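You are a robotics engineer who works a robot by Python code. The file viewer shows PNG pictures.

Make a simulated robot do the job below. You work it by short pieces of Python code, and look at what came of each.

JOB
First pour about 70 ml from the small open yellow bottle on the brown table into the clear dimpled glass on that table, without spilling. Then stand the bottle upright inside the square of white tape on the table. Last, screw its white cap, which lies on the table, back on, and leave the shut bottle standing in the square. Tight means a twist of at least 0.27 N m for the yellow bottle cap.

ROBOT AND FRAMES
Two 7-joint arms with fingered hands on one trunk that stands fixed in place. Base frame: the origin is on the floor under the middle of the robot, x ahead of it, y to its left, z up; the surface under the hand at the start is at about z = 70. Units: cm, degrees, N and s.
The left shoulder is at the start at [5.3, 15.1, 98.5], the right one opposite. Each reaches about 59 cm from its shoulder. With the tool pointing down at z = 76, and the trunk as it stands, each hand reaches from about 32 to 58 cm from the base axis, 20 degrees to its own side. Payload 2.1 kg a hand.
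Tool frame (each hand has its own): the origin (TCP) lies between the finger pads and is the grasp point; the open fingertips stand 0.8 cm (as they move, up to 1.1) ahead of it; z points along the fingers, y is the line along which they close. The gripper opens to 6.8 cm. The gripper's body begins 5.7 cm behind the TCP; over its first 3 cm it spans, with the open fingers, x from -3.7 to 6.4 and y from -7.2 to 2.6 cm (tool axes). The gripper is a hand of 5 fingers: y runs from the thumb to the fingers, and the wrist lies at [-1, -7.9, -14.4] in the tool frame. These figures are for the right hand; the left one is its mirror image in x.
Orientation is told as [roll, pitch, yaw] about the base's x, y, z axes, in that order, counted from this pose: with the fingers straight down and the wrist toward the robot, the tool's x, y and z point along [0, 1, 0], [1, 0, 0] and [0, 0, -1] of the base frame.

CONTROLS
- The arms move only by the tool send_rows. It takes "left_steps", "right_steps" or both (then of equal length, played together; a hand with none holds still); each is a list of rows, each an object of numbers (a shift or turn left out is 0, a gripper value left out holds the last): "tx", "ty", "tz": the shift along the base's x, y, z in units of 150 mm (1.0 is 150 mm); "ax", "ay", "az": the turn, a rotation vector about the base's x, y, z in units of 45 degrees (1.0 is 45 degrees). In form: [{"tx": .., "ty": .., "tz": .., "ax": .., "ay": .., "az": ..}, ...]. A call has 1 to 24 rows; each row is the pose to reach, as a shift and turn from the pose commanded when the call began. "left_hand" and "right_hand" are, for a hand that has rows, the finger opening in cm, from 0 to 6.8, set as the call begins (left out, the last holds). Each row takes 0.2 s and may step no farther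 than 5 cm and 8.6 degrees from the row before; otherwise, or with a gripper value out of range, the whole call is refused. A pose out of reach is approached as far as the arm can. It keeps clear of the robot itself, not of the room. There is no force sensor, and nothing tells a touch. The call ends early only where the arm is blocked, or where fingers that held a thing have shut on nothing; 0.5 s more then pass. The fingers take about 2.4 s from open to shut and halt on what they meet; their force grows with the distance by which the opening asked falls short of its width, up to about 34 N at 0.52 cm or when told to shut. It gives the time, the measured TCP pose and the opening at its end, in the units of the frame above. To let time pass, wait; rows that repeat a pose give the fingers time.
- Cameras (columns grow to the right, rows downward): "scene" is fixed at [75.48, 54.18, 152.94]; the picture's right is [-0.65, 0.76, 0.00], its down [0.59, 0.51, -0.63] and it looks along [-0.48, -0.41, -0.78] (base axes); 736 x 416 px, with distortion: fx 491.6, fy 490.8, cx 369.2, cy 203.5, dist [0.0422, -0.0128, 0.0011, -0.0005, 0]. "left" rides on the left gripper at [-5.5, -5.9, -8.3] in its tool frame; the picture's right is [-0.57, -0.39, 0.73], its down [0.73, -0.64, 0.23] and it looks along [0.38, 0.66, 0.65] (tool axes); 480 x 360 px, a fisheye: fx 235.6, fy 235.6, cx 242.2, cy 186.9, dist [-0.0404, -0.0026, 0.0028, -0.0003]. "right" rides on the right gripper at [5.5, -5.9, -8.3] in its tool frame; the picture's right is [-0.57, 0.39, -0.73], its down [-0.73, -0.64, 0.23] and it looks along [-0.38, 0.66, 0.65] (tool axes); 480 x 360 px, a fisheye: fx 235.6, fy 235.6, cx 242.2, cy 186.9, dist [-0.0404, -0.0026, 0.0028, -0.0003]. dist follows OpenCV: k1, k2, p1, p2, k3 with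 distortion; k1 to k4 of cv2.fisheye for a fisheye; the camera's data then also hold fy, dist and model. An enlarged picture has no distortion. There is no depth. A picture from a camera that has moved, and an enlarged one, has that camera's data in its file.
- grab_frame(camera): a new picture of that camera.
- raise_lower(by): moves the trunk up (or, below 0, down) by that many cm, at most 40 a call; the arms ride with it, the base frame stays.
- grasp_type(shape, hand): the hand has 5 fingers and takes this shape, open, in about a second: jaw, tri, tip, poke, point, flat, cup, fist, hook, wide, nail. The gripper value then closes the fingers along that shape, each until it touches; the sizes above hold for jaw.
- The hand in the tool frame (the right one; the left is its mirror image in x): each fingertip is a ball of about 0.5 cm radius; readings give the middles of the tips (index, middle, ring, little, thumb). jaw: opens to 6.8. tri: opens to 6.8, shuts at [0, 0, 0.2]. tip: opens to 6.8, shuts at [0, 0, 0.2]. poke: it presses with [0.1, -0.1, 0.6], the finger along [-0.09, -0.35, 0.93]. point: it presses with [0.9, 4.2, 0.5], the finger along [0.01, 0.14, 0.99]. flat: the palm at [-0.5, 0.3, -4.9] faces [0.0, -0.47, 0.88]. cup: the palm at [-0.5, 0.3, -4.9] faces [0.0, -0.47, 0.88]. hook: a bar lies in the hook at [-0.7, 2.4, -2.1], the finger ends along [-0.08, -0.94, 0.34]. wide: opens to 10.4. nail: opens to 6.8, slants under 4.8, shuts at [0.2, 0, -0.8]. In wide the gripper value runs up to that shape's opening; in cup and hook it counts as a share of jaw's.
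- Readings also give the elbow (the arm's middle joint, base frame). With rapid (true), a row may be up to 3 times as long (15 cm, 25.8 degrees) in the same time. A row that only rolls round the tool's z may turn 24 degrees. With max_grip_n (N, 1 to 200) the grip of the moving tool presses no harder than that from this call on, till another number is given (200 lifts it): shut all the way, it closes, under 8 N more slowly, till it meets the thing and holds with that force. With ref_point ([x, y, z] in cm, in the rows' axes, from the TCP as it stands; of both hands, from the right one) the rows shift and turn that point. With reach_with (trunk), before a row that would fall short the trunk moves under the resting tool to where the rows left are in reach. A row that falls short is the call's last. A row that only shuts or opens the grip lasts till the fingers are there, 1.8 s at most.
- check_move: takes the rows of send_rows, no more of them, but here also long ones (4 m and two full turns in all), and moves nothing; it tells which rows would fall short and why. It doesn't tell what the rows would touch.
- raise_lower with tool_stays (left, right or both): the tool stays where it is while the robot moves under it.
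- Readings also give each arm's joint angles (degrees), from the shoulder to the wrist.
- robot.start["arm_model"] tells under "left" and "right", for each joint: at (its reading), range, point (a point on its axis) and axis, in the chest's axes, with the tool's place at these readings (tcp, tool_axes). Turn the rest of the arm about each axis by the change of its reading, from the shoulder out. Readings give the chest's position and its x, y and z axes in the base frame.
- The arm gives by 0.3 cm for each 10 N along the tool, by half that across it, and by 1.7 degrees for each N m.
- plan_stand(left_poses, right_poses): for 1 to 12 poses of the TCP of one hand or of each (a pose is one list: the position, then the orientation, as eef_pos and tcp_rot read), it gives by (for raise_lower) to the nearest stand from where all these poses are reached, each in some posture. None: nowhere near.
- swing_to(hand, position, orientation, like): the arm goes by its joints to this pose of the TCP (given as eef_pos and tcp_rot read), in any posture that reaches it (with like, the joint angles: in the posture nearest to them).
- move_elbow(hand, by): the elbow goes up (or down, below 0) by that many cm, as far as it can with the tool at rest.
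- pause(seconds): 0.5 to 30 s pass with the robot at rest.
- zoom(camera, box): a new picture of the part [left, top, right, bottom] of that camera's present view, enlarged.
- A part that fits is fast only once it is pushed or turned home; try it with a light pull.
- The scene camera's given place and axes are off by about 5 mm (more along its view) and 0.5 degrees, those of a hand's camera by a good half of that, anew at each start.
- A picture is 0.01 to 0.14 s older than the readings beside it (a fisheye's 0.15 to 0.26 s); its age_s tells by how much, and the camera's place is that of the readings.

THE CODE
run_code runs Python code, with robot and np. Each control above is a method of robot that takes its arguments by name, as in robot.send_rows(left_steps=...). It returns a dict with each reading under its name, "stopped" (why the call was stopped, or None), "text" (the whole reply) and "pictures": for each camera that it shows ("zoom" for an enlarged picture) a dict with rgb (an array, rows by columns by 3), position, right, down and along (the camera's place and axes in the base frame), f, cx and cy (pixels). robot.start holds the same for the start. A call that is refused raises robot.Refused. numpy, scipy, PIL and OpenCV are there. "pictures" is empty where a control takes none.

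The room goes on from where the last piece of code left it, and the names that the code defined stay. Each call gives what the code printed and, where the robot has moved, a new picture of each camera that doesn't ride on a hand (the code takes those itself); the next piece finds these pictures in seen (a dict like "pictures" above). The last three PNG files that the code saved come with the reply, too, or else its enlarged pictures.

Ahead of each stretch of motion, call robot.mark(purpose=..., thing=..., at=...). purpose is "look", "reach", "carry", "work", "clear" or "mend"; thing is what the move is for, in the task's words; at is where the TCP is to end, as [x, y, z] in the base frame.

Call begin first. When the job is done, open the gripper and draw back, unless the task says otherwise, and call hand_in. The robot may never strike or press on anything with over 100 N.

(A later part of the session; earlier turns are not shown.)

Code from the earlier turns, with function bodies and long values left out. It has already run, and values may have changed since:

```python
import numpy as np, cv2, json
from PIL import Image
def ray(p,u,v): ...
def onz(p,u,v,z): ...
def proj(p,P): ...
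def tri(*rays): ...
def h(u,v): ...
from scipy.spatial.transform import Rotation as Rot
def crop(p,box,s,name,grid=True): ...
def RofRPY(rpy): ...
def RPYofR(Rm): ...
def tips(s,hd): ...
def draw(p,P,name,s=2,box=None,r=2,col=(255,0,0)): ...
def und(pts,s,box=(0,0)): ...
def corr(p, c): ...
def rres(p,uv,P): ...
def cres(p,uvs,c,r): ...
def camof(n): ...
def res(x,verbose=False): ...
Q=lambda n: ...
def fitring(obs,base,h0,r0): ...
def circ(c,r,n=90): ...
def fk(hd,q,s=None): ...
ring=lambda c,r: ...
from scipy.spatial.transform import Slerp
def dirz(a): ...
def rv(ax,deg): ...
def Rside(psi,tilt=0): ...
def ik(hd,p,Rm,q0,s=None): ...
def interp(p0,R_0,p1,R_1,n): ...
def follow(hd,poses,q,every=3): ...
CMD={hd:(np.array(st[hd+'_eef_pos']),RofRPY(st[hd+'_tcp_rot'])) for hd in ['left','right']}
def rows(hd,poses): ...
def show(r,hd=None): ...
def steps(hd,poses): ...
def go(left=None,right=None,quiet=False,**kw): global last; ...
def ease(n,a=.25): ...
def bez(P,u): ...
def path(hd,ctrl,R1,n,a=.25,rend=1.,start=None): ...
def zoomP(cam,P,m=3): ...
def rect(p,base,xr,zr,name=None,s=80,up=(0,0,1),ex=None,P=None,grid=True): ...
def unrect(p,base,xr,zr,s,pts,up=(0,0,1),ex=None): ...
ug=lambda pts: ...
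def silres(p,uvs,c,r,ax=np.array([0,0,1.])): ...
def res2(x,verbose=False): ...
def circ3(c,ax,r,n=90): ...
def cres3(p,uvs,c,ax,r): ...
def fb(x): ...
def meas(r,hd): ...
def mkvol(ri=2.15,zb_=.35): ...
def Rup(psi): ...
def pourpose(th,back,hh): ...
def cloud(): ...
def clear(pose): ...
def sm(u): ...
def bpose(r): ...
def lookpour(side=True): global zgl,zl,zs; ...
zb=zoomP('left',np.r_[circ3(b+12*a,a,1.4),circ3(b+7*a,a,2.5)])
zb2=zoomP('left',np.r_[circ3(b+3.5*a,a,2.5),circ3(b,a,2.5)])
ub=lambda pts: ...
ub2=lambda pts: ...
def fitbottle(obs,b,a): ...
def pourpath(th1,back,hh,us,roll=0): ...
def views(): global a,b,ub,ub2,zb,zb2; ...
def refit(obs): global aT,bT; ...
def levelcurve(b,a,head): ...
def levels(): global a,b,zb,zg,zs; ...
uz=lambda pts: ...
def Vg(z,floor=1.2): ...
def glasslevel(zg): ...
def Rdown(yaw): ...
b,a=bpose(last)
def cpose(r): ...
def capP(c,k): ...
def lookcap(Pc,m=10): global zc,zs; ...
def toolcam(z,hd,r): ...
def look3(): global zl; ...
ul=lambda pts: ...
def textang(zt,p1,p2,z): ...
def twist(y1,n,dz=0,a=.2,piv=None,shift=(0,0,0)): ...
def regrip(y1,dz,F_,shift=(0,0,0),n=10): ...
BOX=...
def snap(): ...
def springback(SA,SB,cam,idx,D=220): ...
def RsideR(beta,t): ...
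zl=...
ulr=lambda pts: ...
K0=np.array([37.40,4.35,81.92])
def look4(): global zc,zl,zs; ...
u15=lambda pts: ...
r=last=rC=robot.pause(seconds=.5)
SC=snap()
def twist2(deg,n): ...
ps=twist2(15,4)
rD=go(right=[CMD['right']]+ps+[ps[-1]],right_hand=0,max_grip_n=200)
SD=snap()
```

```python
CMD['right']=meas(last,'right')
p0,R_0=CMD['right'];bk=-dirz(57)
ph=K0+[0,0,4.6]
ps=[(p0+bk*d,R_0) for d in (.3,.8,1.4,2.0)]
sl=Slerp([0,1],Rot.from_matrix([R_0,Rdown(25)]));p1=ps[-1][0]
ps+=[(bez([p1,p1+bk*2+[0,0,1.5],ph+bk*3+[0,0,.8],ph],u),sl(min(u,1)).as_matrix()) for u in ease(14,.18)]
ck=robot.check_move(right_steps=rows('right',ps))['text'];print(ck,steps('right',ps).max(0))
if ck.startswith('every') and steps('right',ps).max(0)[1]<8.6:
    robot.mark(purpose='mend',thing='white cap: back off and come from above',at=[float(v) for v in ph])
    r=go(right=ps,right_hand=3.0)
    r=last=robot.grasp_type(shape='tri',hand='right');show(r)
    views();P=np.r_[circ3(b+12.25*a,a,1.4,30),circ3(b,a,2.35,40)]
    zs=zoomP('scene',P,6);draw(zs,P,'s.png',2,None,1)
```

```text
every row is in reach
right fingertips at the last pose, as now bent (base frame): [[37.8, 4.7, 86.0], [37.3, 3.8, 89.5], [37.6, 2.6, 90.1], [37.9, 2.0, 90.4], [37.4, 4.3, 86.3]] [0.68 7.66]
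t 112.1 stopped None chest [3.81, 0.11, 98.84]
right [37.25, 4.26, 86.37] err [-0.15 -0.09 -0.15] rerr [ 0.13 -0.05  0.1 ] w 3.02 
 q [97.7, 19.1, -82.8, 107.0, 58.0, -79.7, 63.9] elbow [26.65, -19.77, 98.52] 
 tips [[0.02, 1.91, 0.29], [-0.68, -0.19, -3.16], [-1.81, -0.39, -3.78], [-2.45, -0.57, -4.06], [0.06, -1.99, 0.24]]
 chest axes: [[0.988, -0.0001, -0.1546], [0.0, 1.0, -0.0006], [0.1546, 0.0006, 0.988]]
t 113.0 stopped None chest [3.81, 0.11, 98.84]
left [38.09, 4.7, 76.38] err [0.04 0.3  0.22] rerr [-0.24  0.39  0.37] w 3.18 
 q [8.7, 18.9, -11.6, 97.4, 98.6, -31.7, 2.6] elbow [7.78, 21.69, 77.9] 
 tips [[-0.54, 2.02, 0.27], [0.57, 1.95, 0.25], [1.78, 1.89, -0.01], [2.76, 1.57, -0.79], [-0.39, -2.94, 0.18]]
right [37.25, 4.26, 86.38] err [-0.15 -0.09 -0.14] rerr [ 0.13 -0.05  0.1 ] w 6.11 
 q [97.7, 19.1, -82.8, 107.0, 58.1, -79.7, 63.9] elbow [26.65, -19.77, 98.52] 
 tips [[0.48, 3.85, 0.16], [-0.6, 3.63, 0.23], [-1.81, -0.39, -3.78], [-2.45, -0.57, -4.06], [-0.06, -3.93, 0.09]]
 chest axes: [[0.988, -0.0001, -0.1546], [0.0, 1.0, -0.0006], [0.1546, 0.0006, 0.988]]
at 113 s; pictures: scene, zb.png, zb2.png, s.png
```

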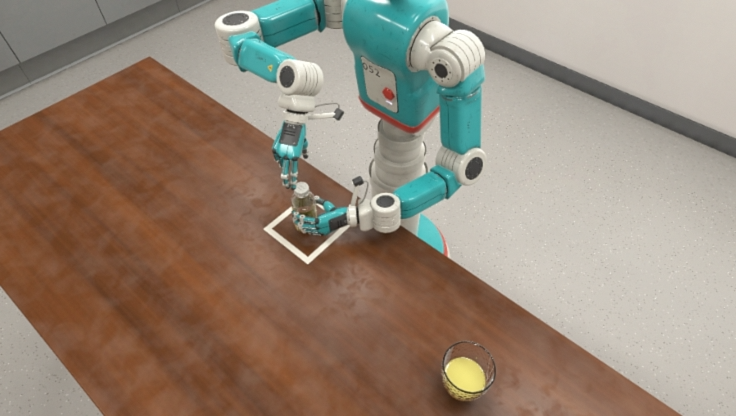

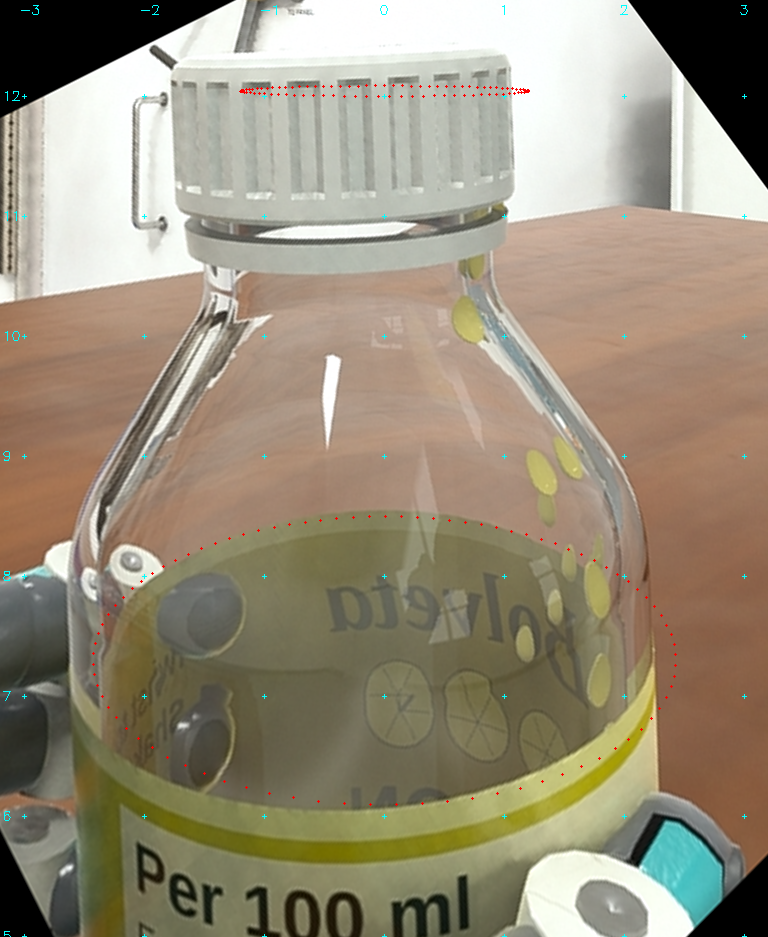

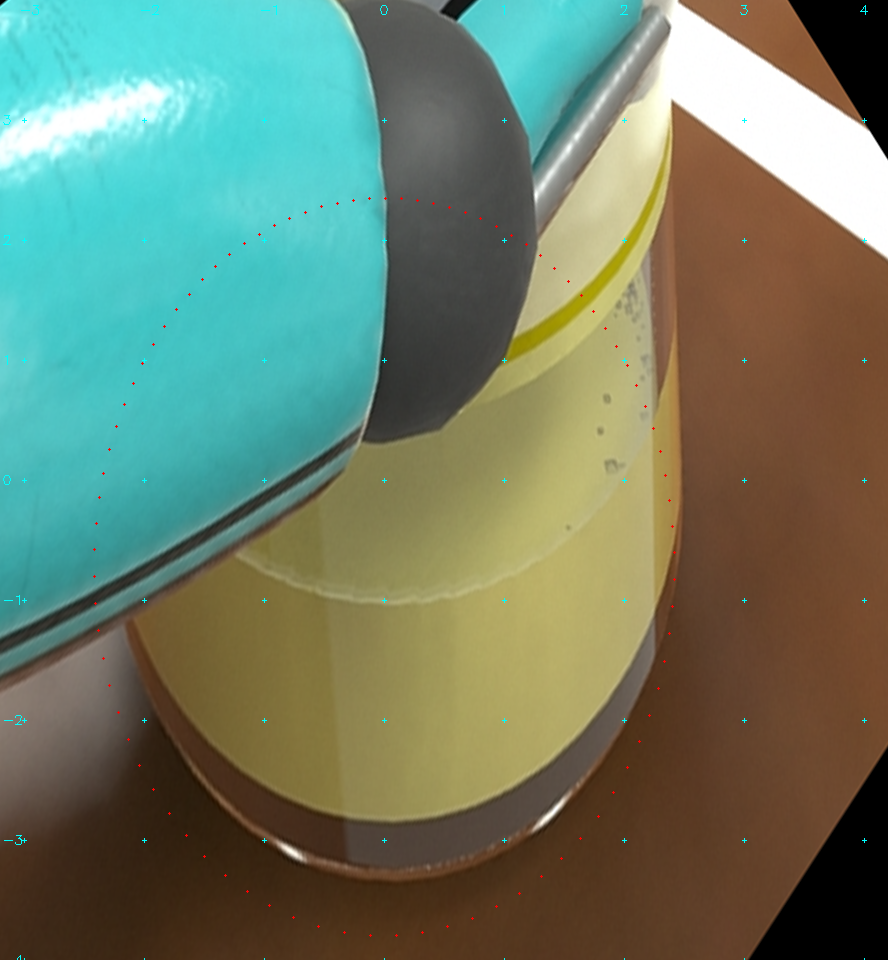

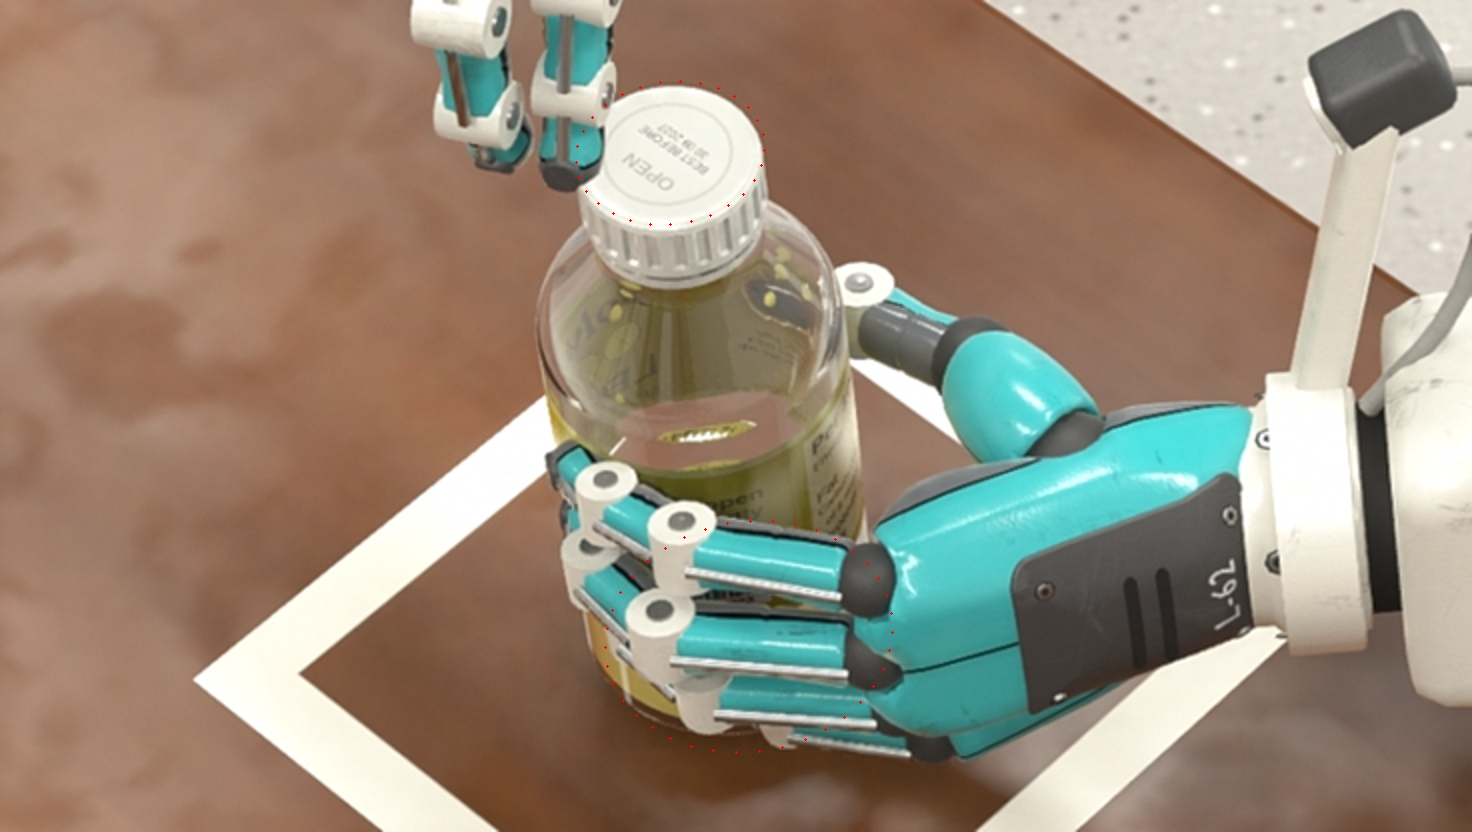

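```python
CMD['left']=meas(last,'left')
obs=[(zb,ub([(173,130),(513,130)]),None,1.4),(zb,ub([(68,640),(654,640),(78,870)]),None,2.35),(zb2,ub2([(674,170),(682,480)]),None,2.35),
 (zb,ub([(365,810),(365,511),(170,782),(560,775)]),7.58,2.36),(zb,ub([(347,273)]),10.74,1.33),(zb2,ub2([(395,882),(560,812),(230,812)]),.1,2.27),
 (zs,und([(672,85),(763,150),(670,229),(610,212),(740,107)],2),12.17,1.4),(zs,und([(543,400),(849,350),(866,520),(590,640)],2),None,2.35),(zs,und([(620,700),(670,727)],2),.1,2.27)]
refit(obs);bb,aa=bpose(last);print(bb,aa*57.3,circ3(bb,aa,2.2)[:,2].min())
def capaz(p,a_,b_,z): 
    A_,B_=[onz(p,*uv,z) for uv in und([a_,b_],2)];return np.degrees(np.arctan2(*(B_-A_)[[1,0]]))
Pc=capP(bb+11.13*aa,aa)
zc=zoomP('right',Pc,8);draw(zc,Pc,'rc.png',2,None,2)
f2=robot.grab_frame(camera='right')['pictures']['right'];Image.fromarray(cv2.resize(f2['rgb'],(960,720))).save('r.png')
```

```text
res [ 0.    0.1  -0.12  0.08 -0.03  0.05  0.04  0.05  0.04 -0.04  0.06  0.07 -0.03  0.08  0.09  0.05  0.12 -0.08 -0.15 -0.12  0.03  0.14 -0.07 -0.08
  0.05  0.05 -0.06]
[ 6.04 -1.11  0.68] [-56.44   5.37  -8.31] at grip [-0.24 -0.51 -0.24] tilt 2.1536453754173763 az 74.10485177386194 mouth [37.59  5.04 82.28]
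[37.47  4.61 70.24] [ 0.59  2.07 57.26] 70.15292403076592
at 113 s; pictures: rc.png, r.png
```

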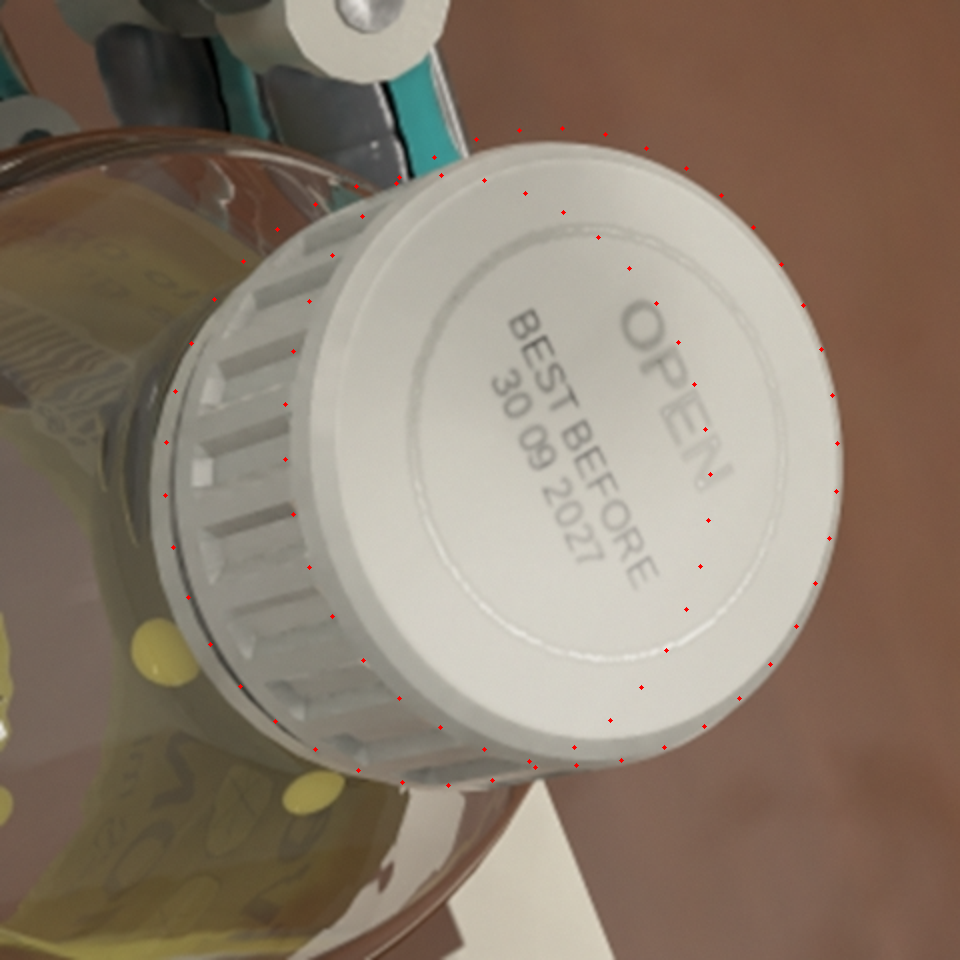

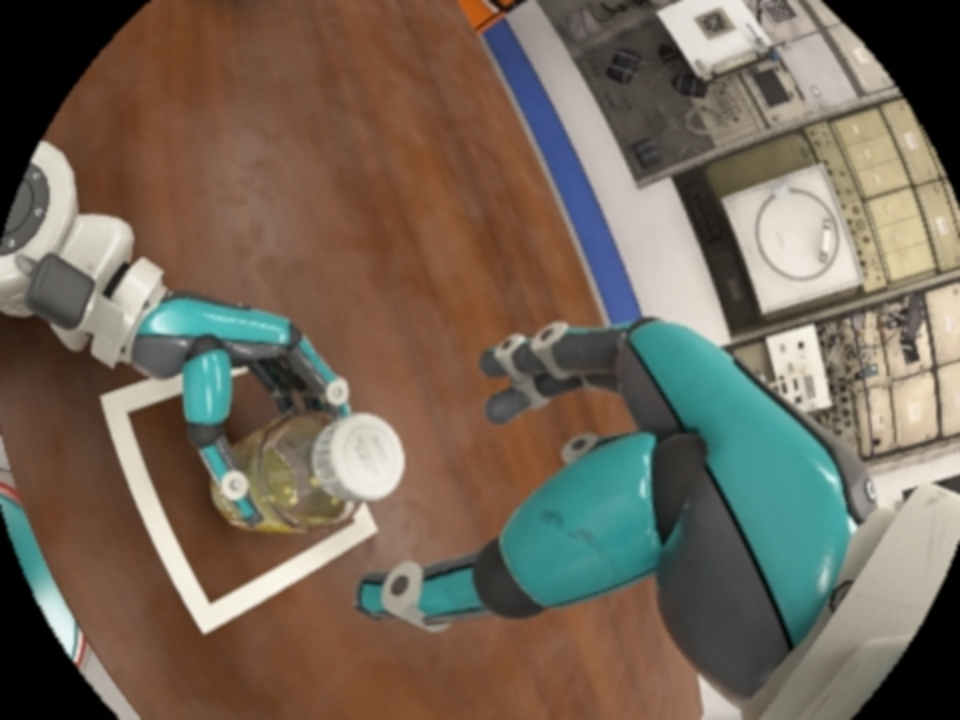

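```python
print('cap az',capaz(zc,(519,313),(651,585),82.45))
pl,Rl=CMD['left'];Rc=Rot.from_rotvec(np.cross(aa,[0,0,1])*1.1).as_matrix()
pl1=bb+Rc@(pl-bb)-[0,0,.15]
K0=np.array([37.46,4.57,81.8]);OFFR=np.array([-.18,-.06,-.02])
pk=K0+[0,0,.27]+.05*Rdown(25)[:,1]-OFFR
robot.mark(purpose='mend',thing='stand the bottle flat and grip the white cap',at=[float(v) for v in pk])
r=go(left=path('left',[pl1],Rc@Rl,3,a=.4)+[(pl1,Rc@Rl)]*3,right=path('right',[pk+[0,0,2],pk],Rdown(25),6,a=.4),right_hand=3.9)
r=go(right=[CMD['right']],right_hand=0,max_grip_n=200)
r=last=rC=robot.pause(seconds=.5);show(r);SC=snap()
def look5():
    global zc,zs,zl
    Pc=capP(K0-[0,0,.53],np.array([0,0,1.]));T=tips(last,'right')[[0,1,4]]
    zc=zoomP('right',np.r_[Pc,T],12);draw(zc,T,'rc.png',2,None,2)
    zs=zoomP('scene',np.r_[Pc,circ(K0-[0,0,7],2.4)],6);draw(zs,np.r_[Pc[::2],T],'s.png',2,None,1)
    zl=zoomP('left',np.r_[Pc,T,circ(K0-[0,0,4.5],2.4)],10);_=rect(zl,K0,(-3.5,3.5),(-6.5,1.5),'l.png',120,P=np.r_[Pc,T])
look5()
```

```text
cap az -85.07206312295195
t 114.6 stopped None chest [3.83, 0.07, 98.83]
left [38.01, 4.43, 76.24] err [-0.01 -0.03  0.  ] rerr [ 0.03 -0.04 -0.01] w 3.18 
 q [8.8, 19.5, -12.6, 98.2, 96.3, -30.7, 3.2] elbow [7.87, 21.86, 77.84] 
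 tips [[-0.6, 2.06, 0.31], [0.57, 1.95, 0.25], [1.78, 1.89, -0.01], [2.76, 1.57, -0.79], [-0.39, -2.94, 0.18]]
right [37.59, 4.62, 81.98] err [-0.1  -0.03 -0.11] rerr [ 0.04 -0.09  0.1 ] w 4.03 
 q [92.7, 18.7, -88.8, 105.6, 50.8, -74.1, 66.3] elbow [26.58, -19.71, 96.32] 
 tips [[0.61, 2.37, 0.3], [-0.62, 2.4, 0.11], [-1.81, -0.39, -3.78], [-2.45, -0.57, -4.06], [-0.04, -2.4, 0.21]]
 chest axes: [[0.988, -0.0001, -0.1542], [0.0, 1.0, -0.0006], [0.1542, 0.0006, 0.988]]
t 116.1 stopped None chest [3.83, 0.08, 98.83]
right [37.59, 4.63, 81.99] err [-0.1  -0.02 -0.1 ] rerr [ 0.13 -0.05  0.1 ] w 1.58 
 q [92.7, 18.7, -88.7, 105.6, 50.8, -74.1, 66.3] elbow [26.58, -19.71, 96.32] 
 tips [[0.71, 1.24, 0.33], [-0.64, 1.51, 0.22], [-1.66, -0.44, -4.01], [-2.42, -0.54, -4.38], [-0.05, -1.65, 0.17]]
 chest axes: [[0.988, -0.0001, -0.1542], [0.0, 1.0, -0.0007], [0.1542, 0.0007, 0.988]]
t 116.6 stopped None chest [3.82, 0.07, 98.83]
left [37.98, 4.42, 76.29] err [-0.04 -0.04  0.05] rerr [ 0.06 -0.23 -0.21] w 3.24 
 q [8.7, 19.5, -12.5, 98.3, 96.3, -30.7, 3.0] elbow [7.87, 21.86, 77.84] 
 tips [[-0.33, 2.01, 0.28], [0.57, 1.95, 0.25], [1.77, 1.91, 0.03], [2.81, 1.64, -0.75], [-0.5, -2.88, 0.18]]
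right [37.61, 4.63, 81.97] err [-0.08 -0.02 -0.12] rerr [ 0.13 -0.05  0.1 ] w 1.71 
 q [92.7, 18.7, -88.8, 105.5, 50.8, -73.9, 66.2] elbow [26.58, -19.71, 96.32] 
 tips [[0.66, 1.15, 0.26], [-0.64, 1.51, 0.22], [-1.54, -0.51, -4.21], [-2.38, -0.51, -4.58], [0.0, -1.75, 0.07]]
 chest axes: [[0.9881, -0.0001, -0.1541], [0.0, 1.0, -0.0006], [0.1541, 0.0006, 0.9881]]
at 117 s; pictures: scene, rc.png, s.png, l.png
```

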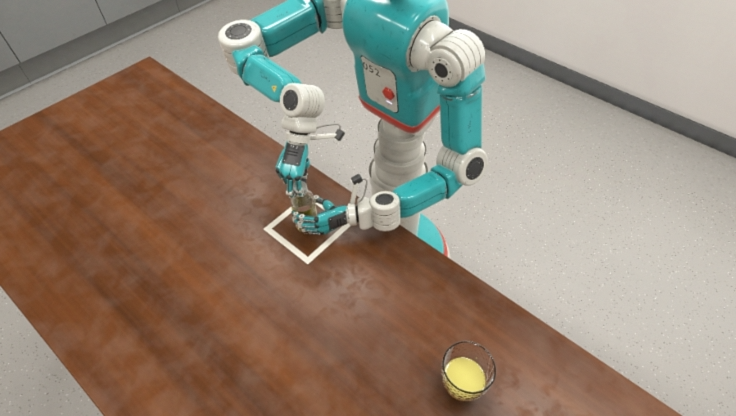

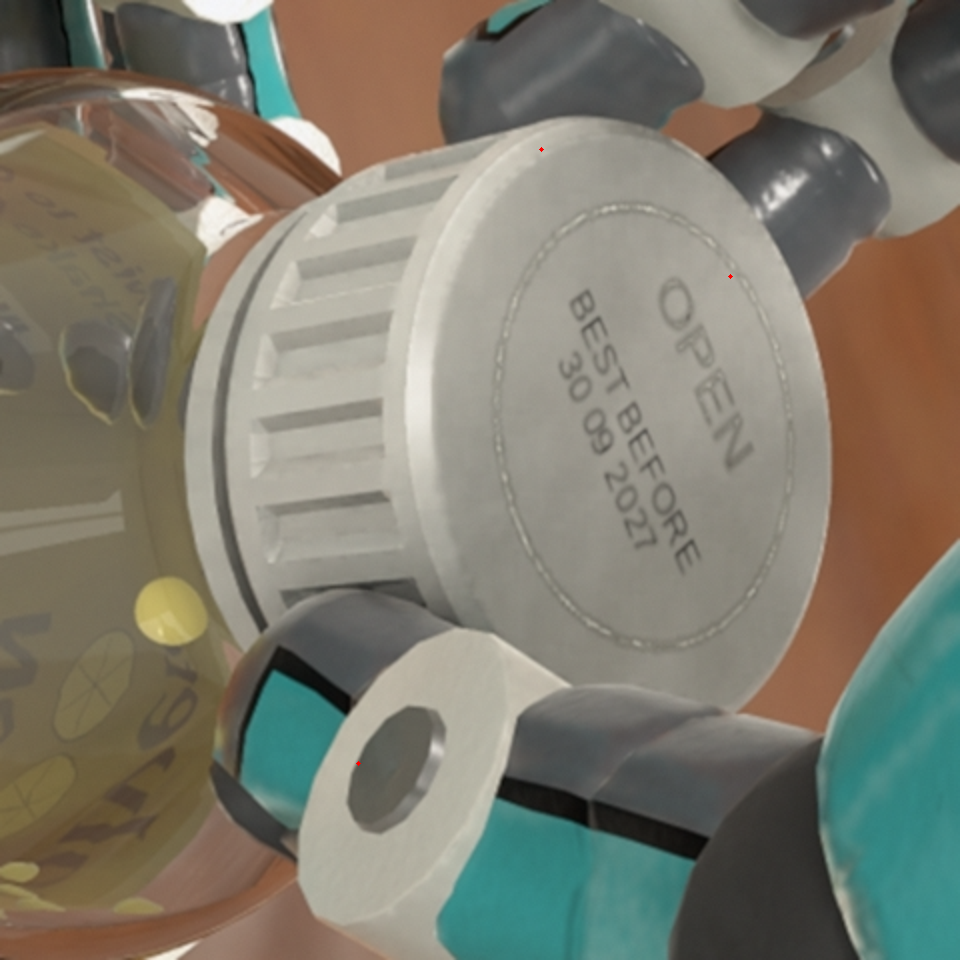

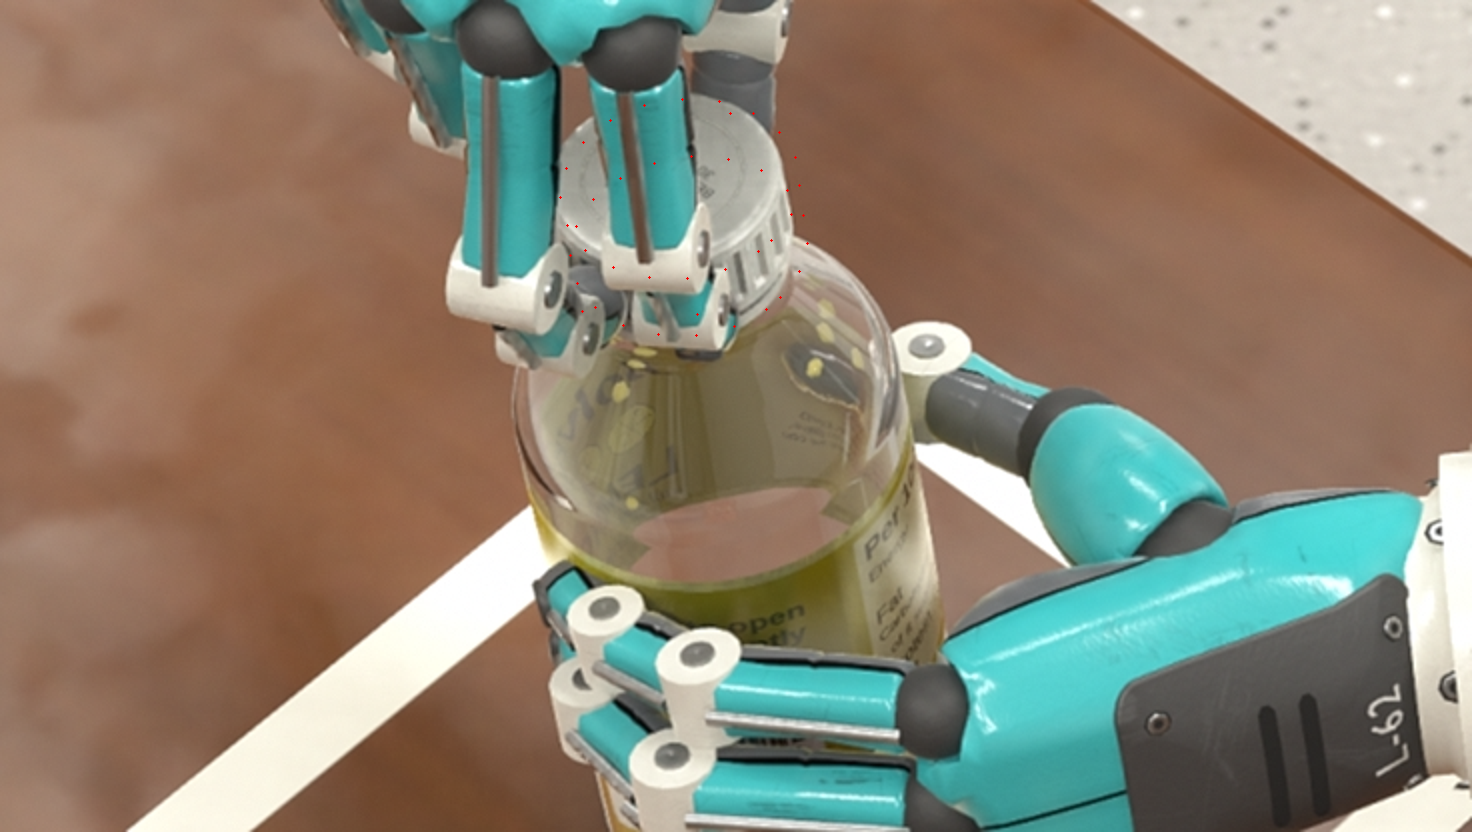

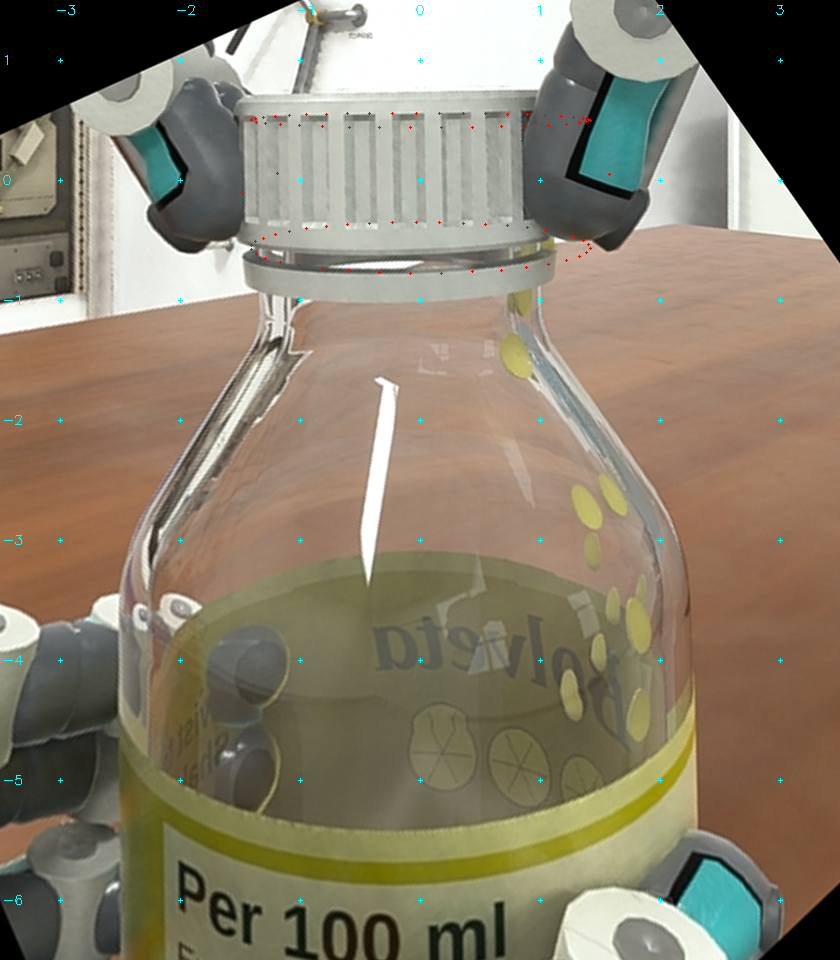

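```python
ps=twist(0,5,0,a=.3,piv=[0,-.1,0])
robot.mark(purpose='work',thing='screw the white cap tight',at=[float(v) for v in ps[-1][0]])
rD=go(right=ps+[ps[-1]]);show(rD,'left');SD=snap();springback(SD,SC,'left',[1,2,3]);look5()
```

```text
t 118.3 stopped None chest [3.72, 0.14, 98.84]
right [37.57, 4.63, 81.96] err [-0.12  0.02 -0.13] rerr [0.3 0.  0.2] w 1.83 
 q [91.5, 10.9, -88.0, 102.2, 46.1, -92.0, 89.6] elbow [27.36, -16.85, 95.89] 
 tips [[0.61, 0.95, 0.07], [-0.5, 1.46, 0.19], [-1.6, -0.23, -4.28], [-2.43, -0.28, -4.61], [-0.65, -1.71, 0.05]]
 chest axes: [[0.9881, -0.0001, -0.1535], [0.0, 1.0, -0.0007], [0.1535, 0.0007, 0.9881]]
t 118.3 stopped None chest [3.72, 0.14, 98.84]
left [37.92, 4.46, 76.31] err [-0.1   0.    0.07] rerr [ 0.03 -0.04 -0.31] w 3.49 
 q [9.0, 19.6, -12.8, 98.2, 96.2, -30.8, 3.6] elbow [7.87, 21.86, 77.84] 
 tips [[-0.5, 1.97, 0.23], [0.58, 1.89, 0.31], [1.76, 1.74, 0.0], [2.94, 1.63, -0.77], [-0.39, -2.88, 0.17]]
 chest axes: [[0.9881, -0.0001, -0.1535], [0.0, 1.0, -0.0007], [0.1535, 0.0007, 0.9881]]
left 170 rot [-0.08  0.12 -0.26] cam shift [-0.09  0.05 -0.06] med res 0.002996653851549311
at 118 s; pictures: scene, rc.png, s.png, l.png
```

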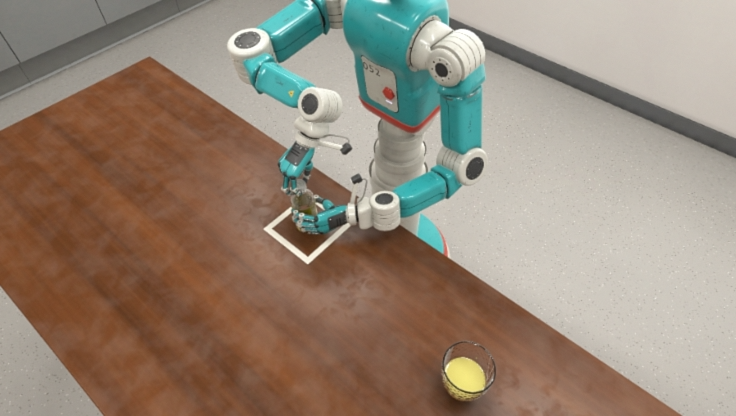

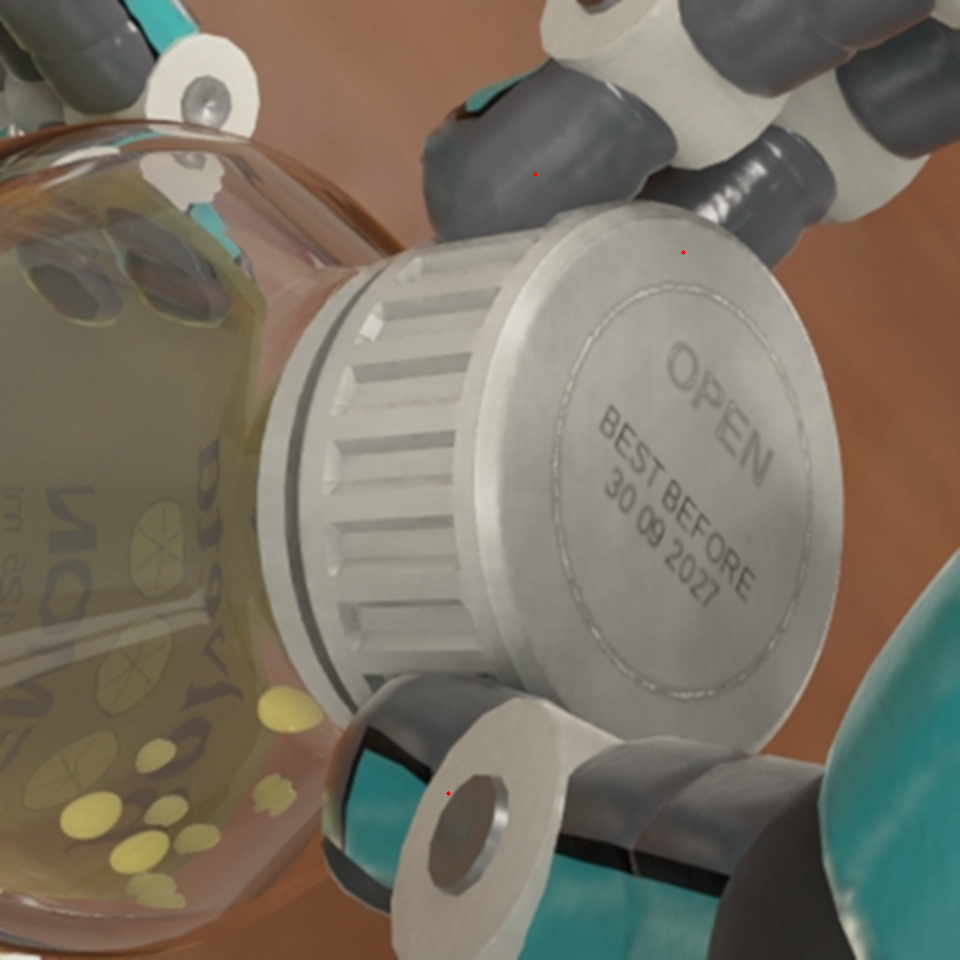

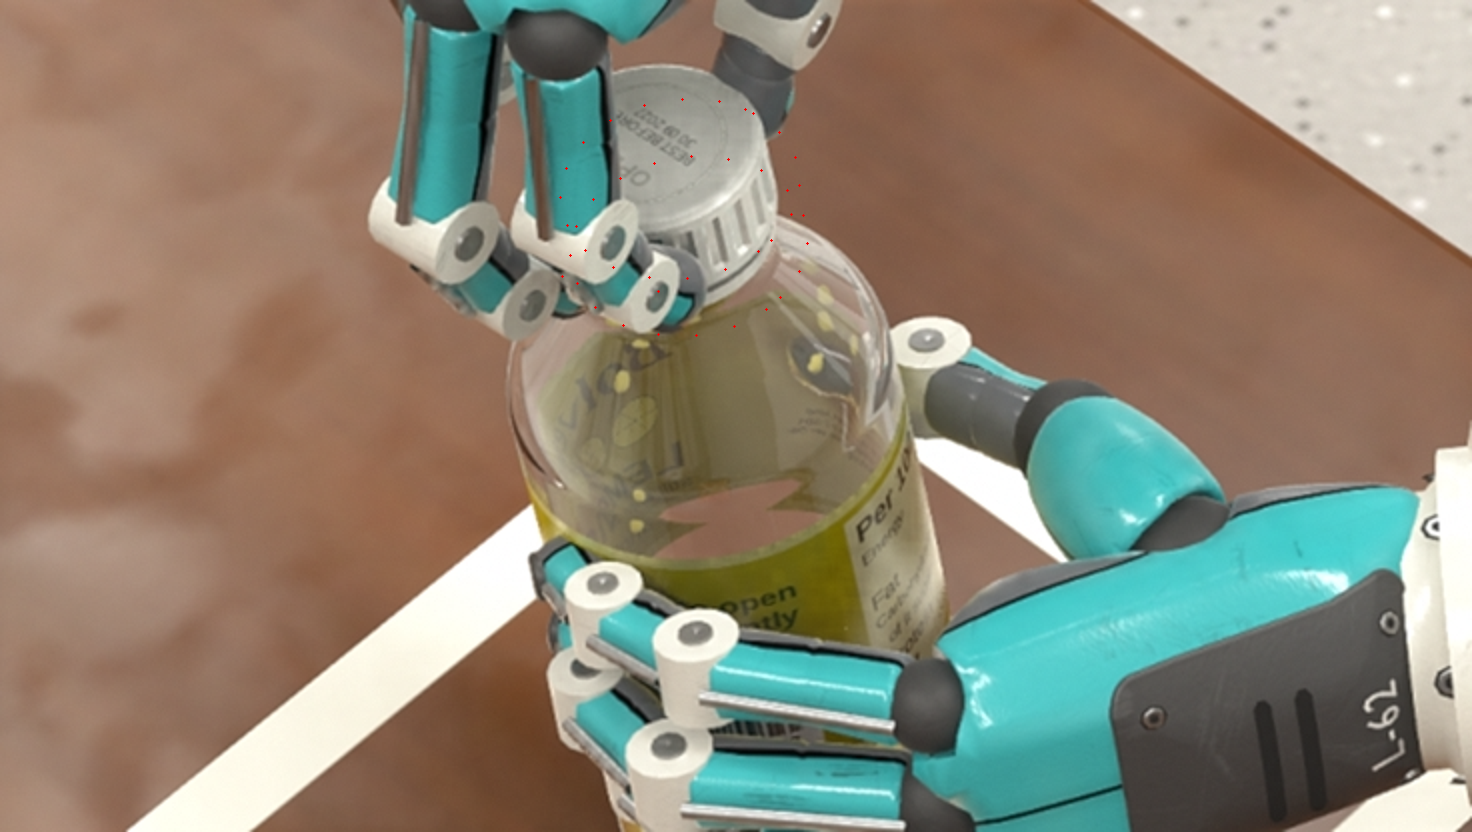

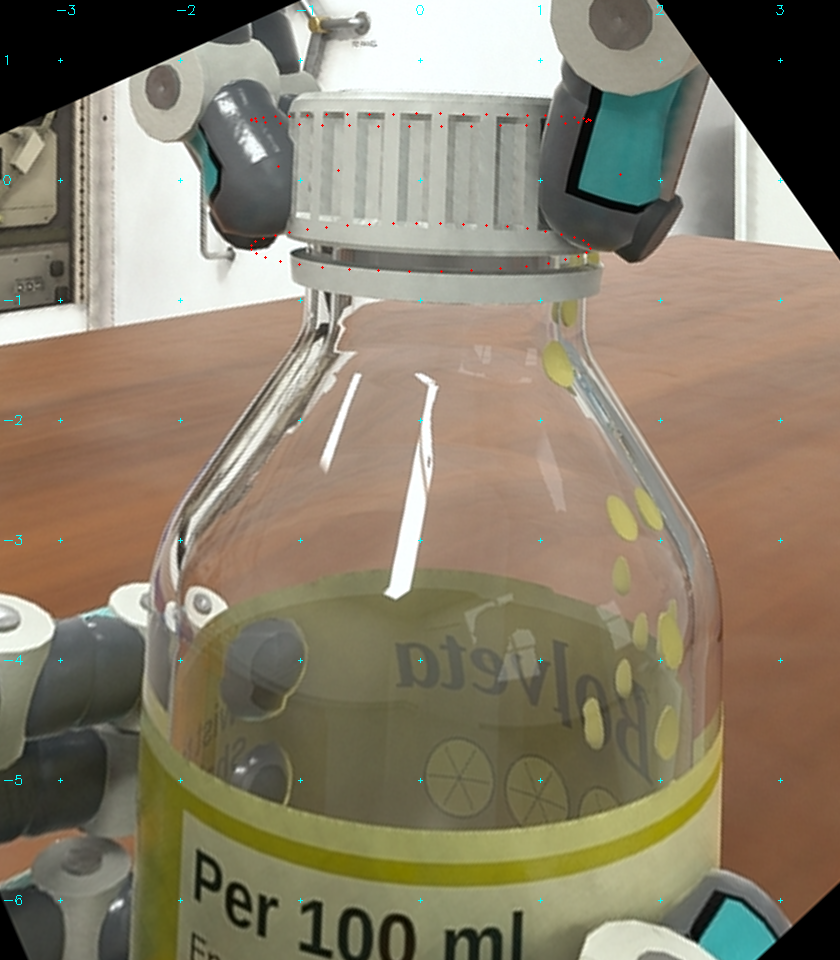

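```python
BOX['right']=[[310,15,370,75],[345,125,405,185],[400,180,460,240],[205,0,265,55],[270,0,330,55]]
ps=twist(-27,5,0,a=.3,piv=[0,-.1,0],shift=.15*Rdown(-20)[:,0])
robot.mark(purpose='work',thing='screw the white cap tight',at=[float(v) for v in ps[-1][0]])
rD=go(right=ps+[ps[-1]]);show(rD,'left');SD=snap();springback(SD,SC,'left',[1,2,3]);look5()
```

```text
t 119.6 stopped None chest [3.77, 0.18, 98.81]
right [37.71, 4.66, 81.68] err [-0.03 -0.04 -0.41] rerr [ 0.09 -0.04  0.9 ] w 1.68 
 q [92.9, 0.9, -89.3, 90.7, 49.7, -105.8, 111.0] elbow [27.09, -12.9, 96.45] 
 tips [[0.59, 0.36, 0.05], [-0.5, 1.37, 0.09], [-1.6, -0.23, -4.28], [-2.43, -0.28, -4.61], [-1.61, -1.4, -0.25]]
 chest axes: [[0.9881, -0.0002, -0.1541], [0.0, 1.0, -0.0011], [0.1541, 0.0011, 0.9881]]
t 119.6 stopped None chest [3.77, 0.18, 98.81]
left [37.91, 4.46, 76.36] err [-0.11  0.    0.12] rerr [ 0.03 -0.04 -0.71] w 3.68 
 q [9.0, 19.8, -12.8, 98.4, 96.2, -31.0, 3.7] elbow [7.96, 21.99, 77.87] 
 tips [[-0.58, 1.92, 0.27], [0.58, 1.89, 0.31], [1.71, 1.71, -0.01], [2.77, 1.59, -0.8], [-0.23, -3.05, 0.28]]
 chest axes: [[0.9881, -0.0002, -0.1541], [0.0, 1.0, -0.0011], [0.1541, 0.0011, 0.9881]]
left 164 rot [-0.1   0.15 -0.54] cam shift [-0.1   0.05  0.  ] med res 0.00393224516921133
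at 120 s; pictures: scene, rc.png, s.png, l.png
```

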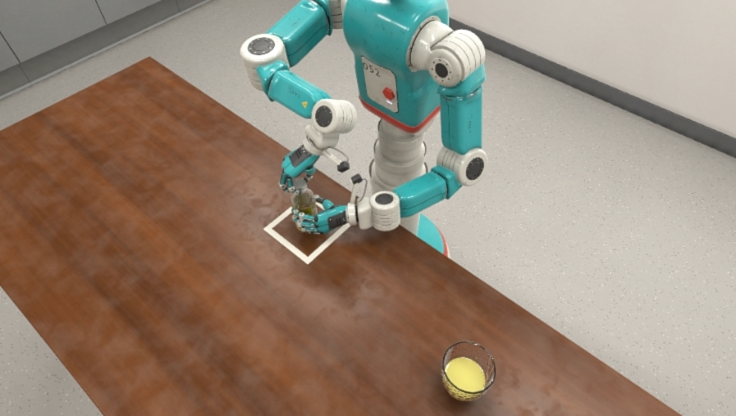

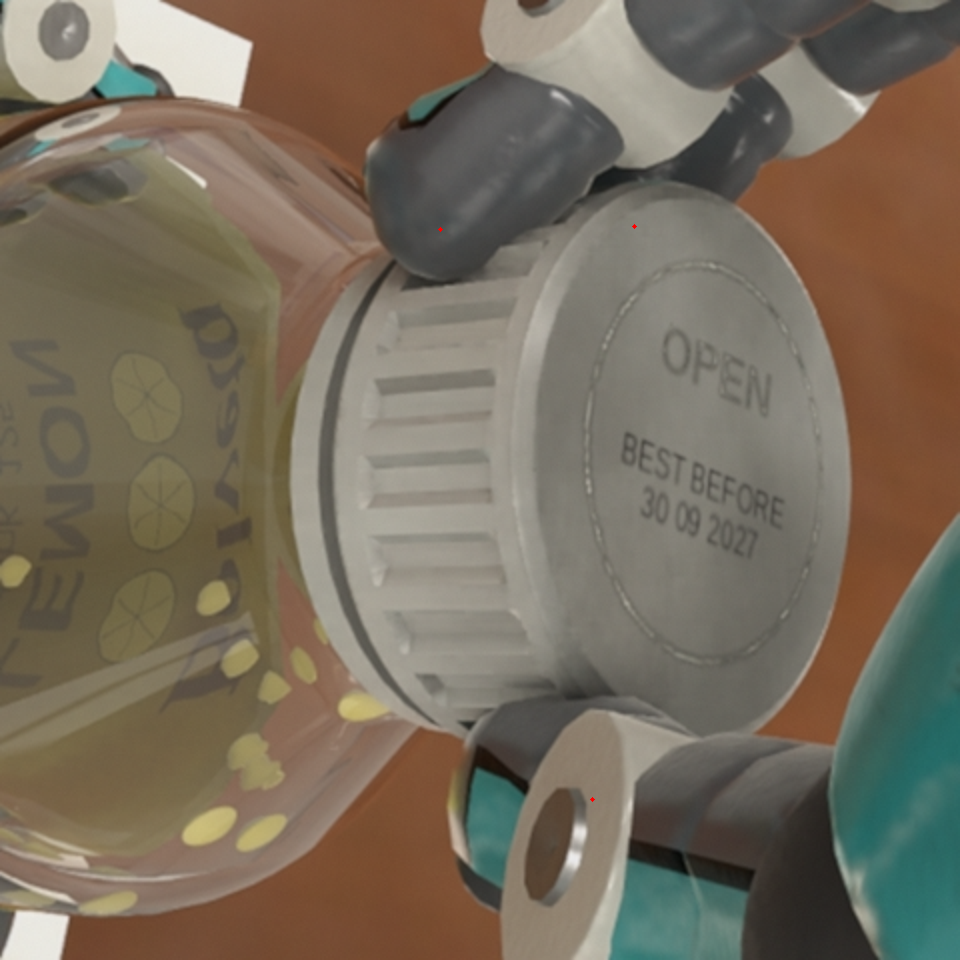

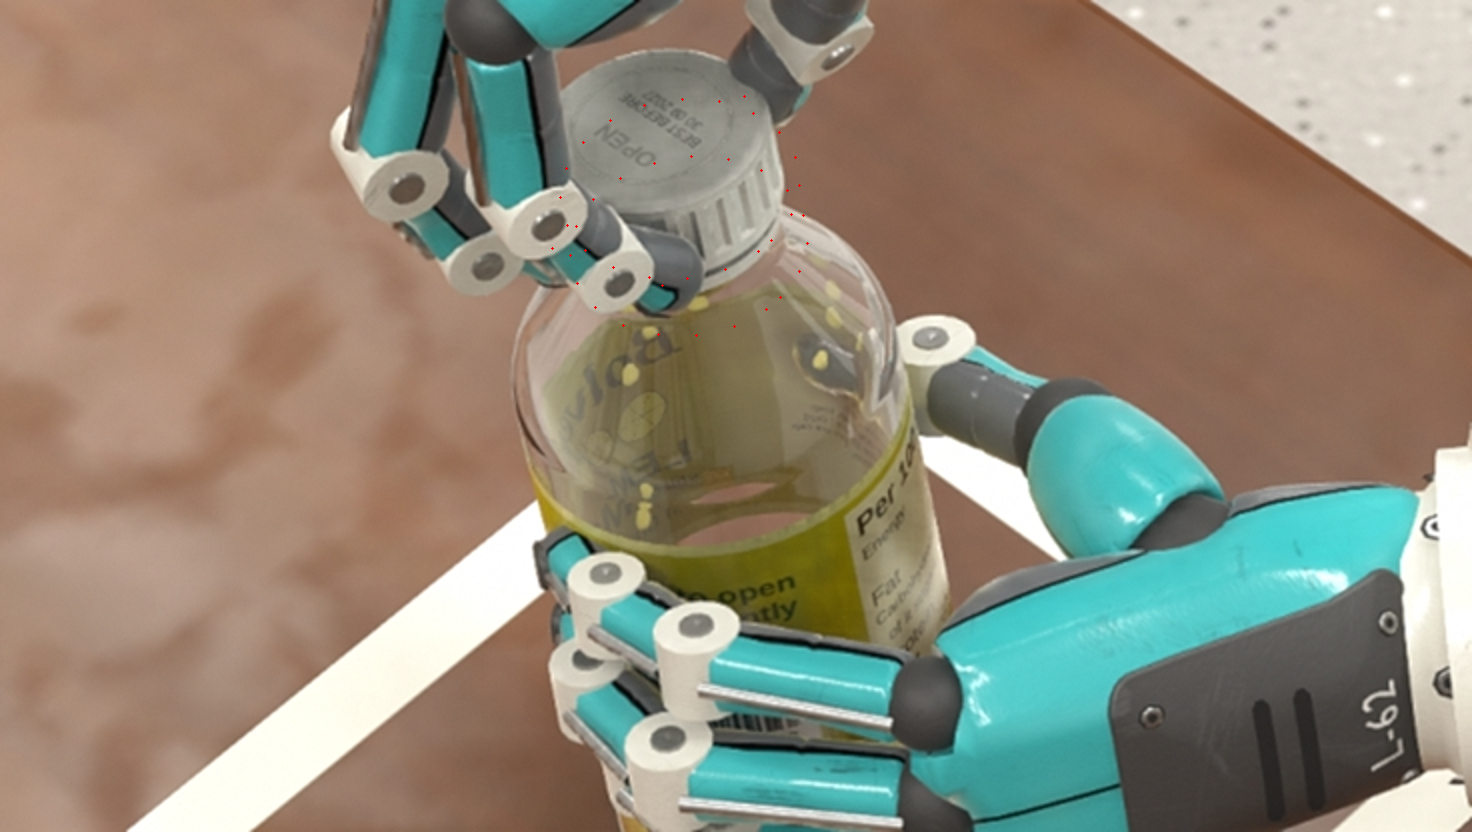

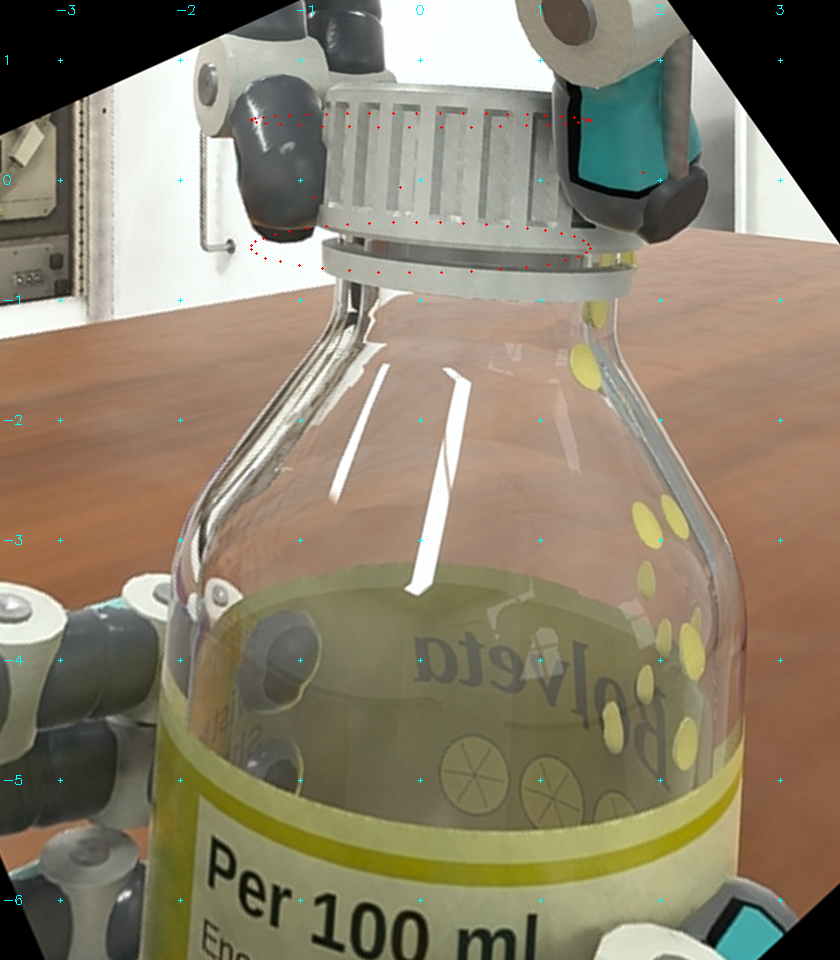

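```python
zl_prev=zl
ps=twist(-36,3,0,a=.3,piv=[0,-.1,0],shift=.08*Rdown(-30)[:,0])
robot.mark(purpose='work',thing='screw the white cap tight',at=[float(v) for v in ps[-1][0]])
rD=go(right=ps+[ps[-1]]*2);show(rD,'left');SD=snap();springback(SD,SC,'left',[1,2,3]);look5()
```

```text
t 120.7 stopped None chest [3.78, 0.05, 98.87]
right [37.71, 4.94, 81.83] err [-0.06  0.18 -0.26] rerr [ 0.09 -0.56  0.4 ] w 1.67 
 q [95.5, -2.7, -92.3, 85.4, 54.6, -107.4, 119.5] elbow [27.2, -11.5, 97.19] 
 tips [[0.5, 0.24, -0.02], [-0.42, 1.43, 0.14], [-1.6, -0.23, -4.28], [-2.43, -0.28, -4.61], [-1.85, -1.28, -0.31]]
 chest axes: [[0.988, -0.0002, -0.1545], [0.0, 1.0, -0.0013], [0.1545, 0.0013, 0.988]]
t 120.7 stopped None chest [3.78, 0.05, 98.87]
left [37.8, 4.45, 76.32] err [-0.22 -0.01  0.08] rerr [-0.03 -0.35 -0.62] w 3.69 
 q [8.9, 19.8, -12.7, 98.6, 96.5, -31.2, 3.3] elbow [7.91, 21.82, 77.88] 
 tips [[-0.42, 1.8, 0.34], [0.7, 1.76, 0.2], [1.71, 1.71, -0.01], [2.94, 1.62, -0.78], [-0.42, -3.07, 0.2]]
 chest axes: [[0.988, -0.0002, -0.1545], [0.0, 1.0, -0.0013], [0.1545, 0.0013, 0.988]]
left 162 rot [-0.05 -0.1  -0.66] cam shift [-0.25  0.09  0.04] med res 0.00569042007772213
at 121 s; pictures: scene, rc.png, s.png, l.png
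```

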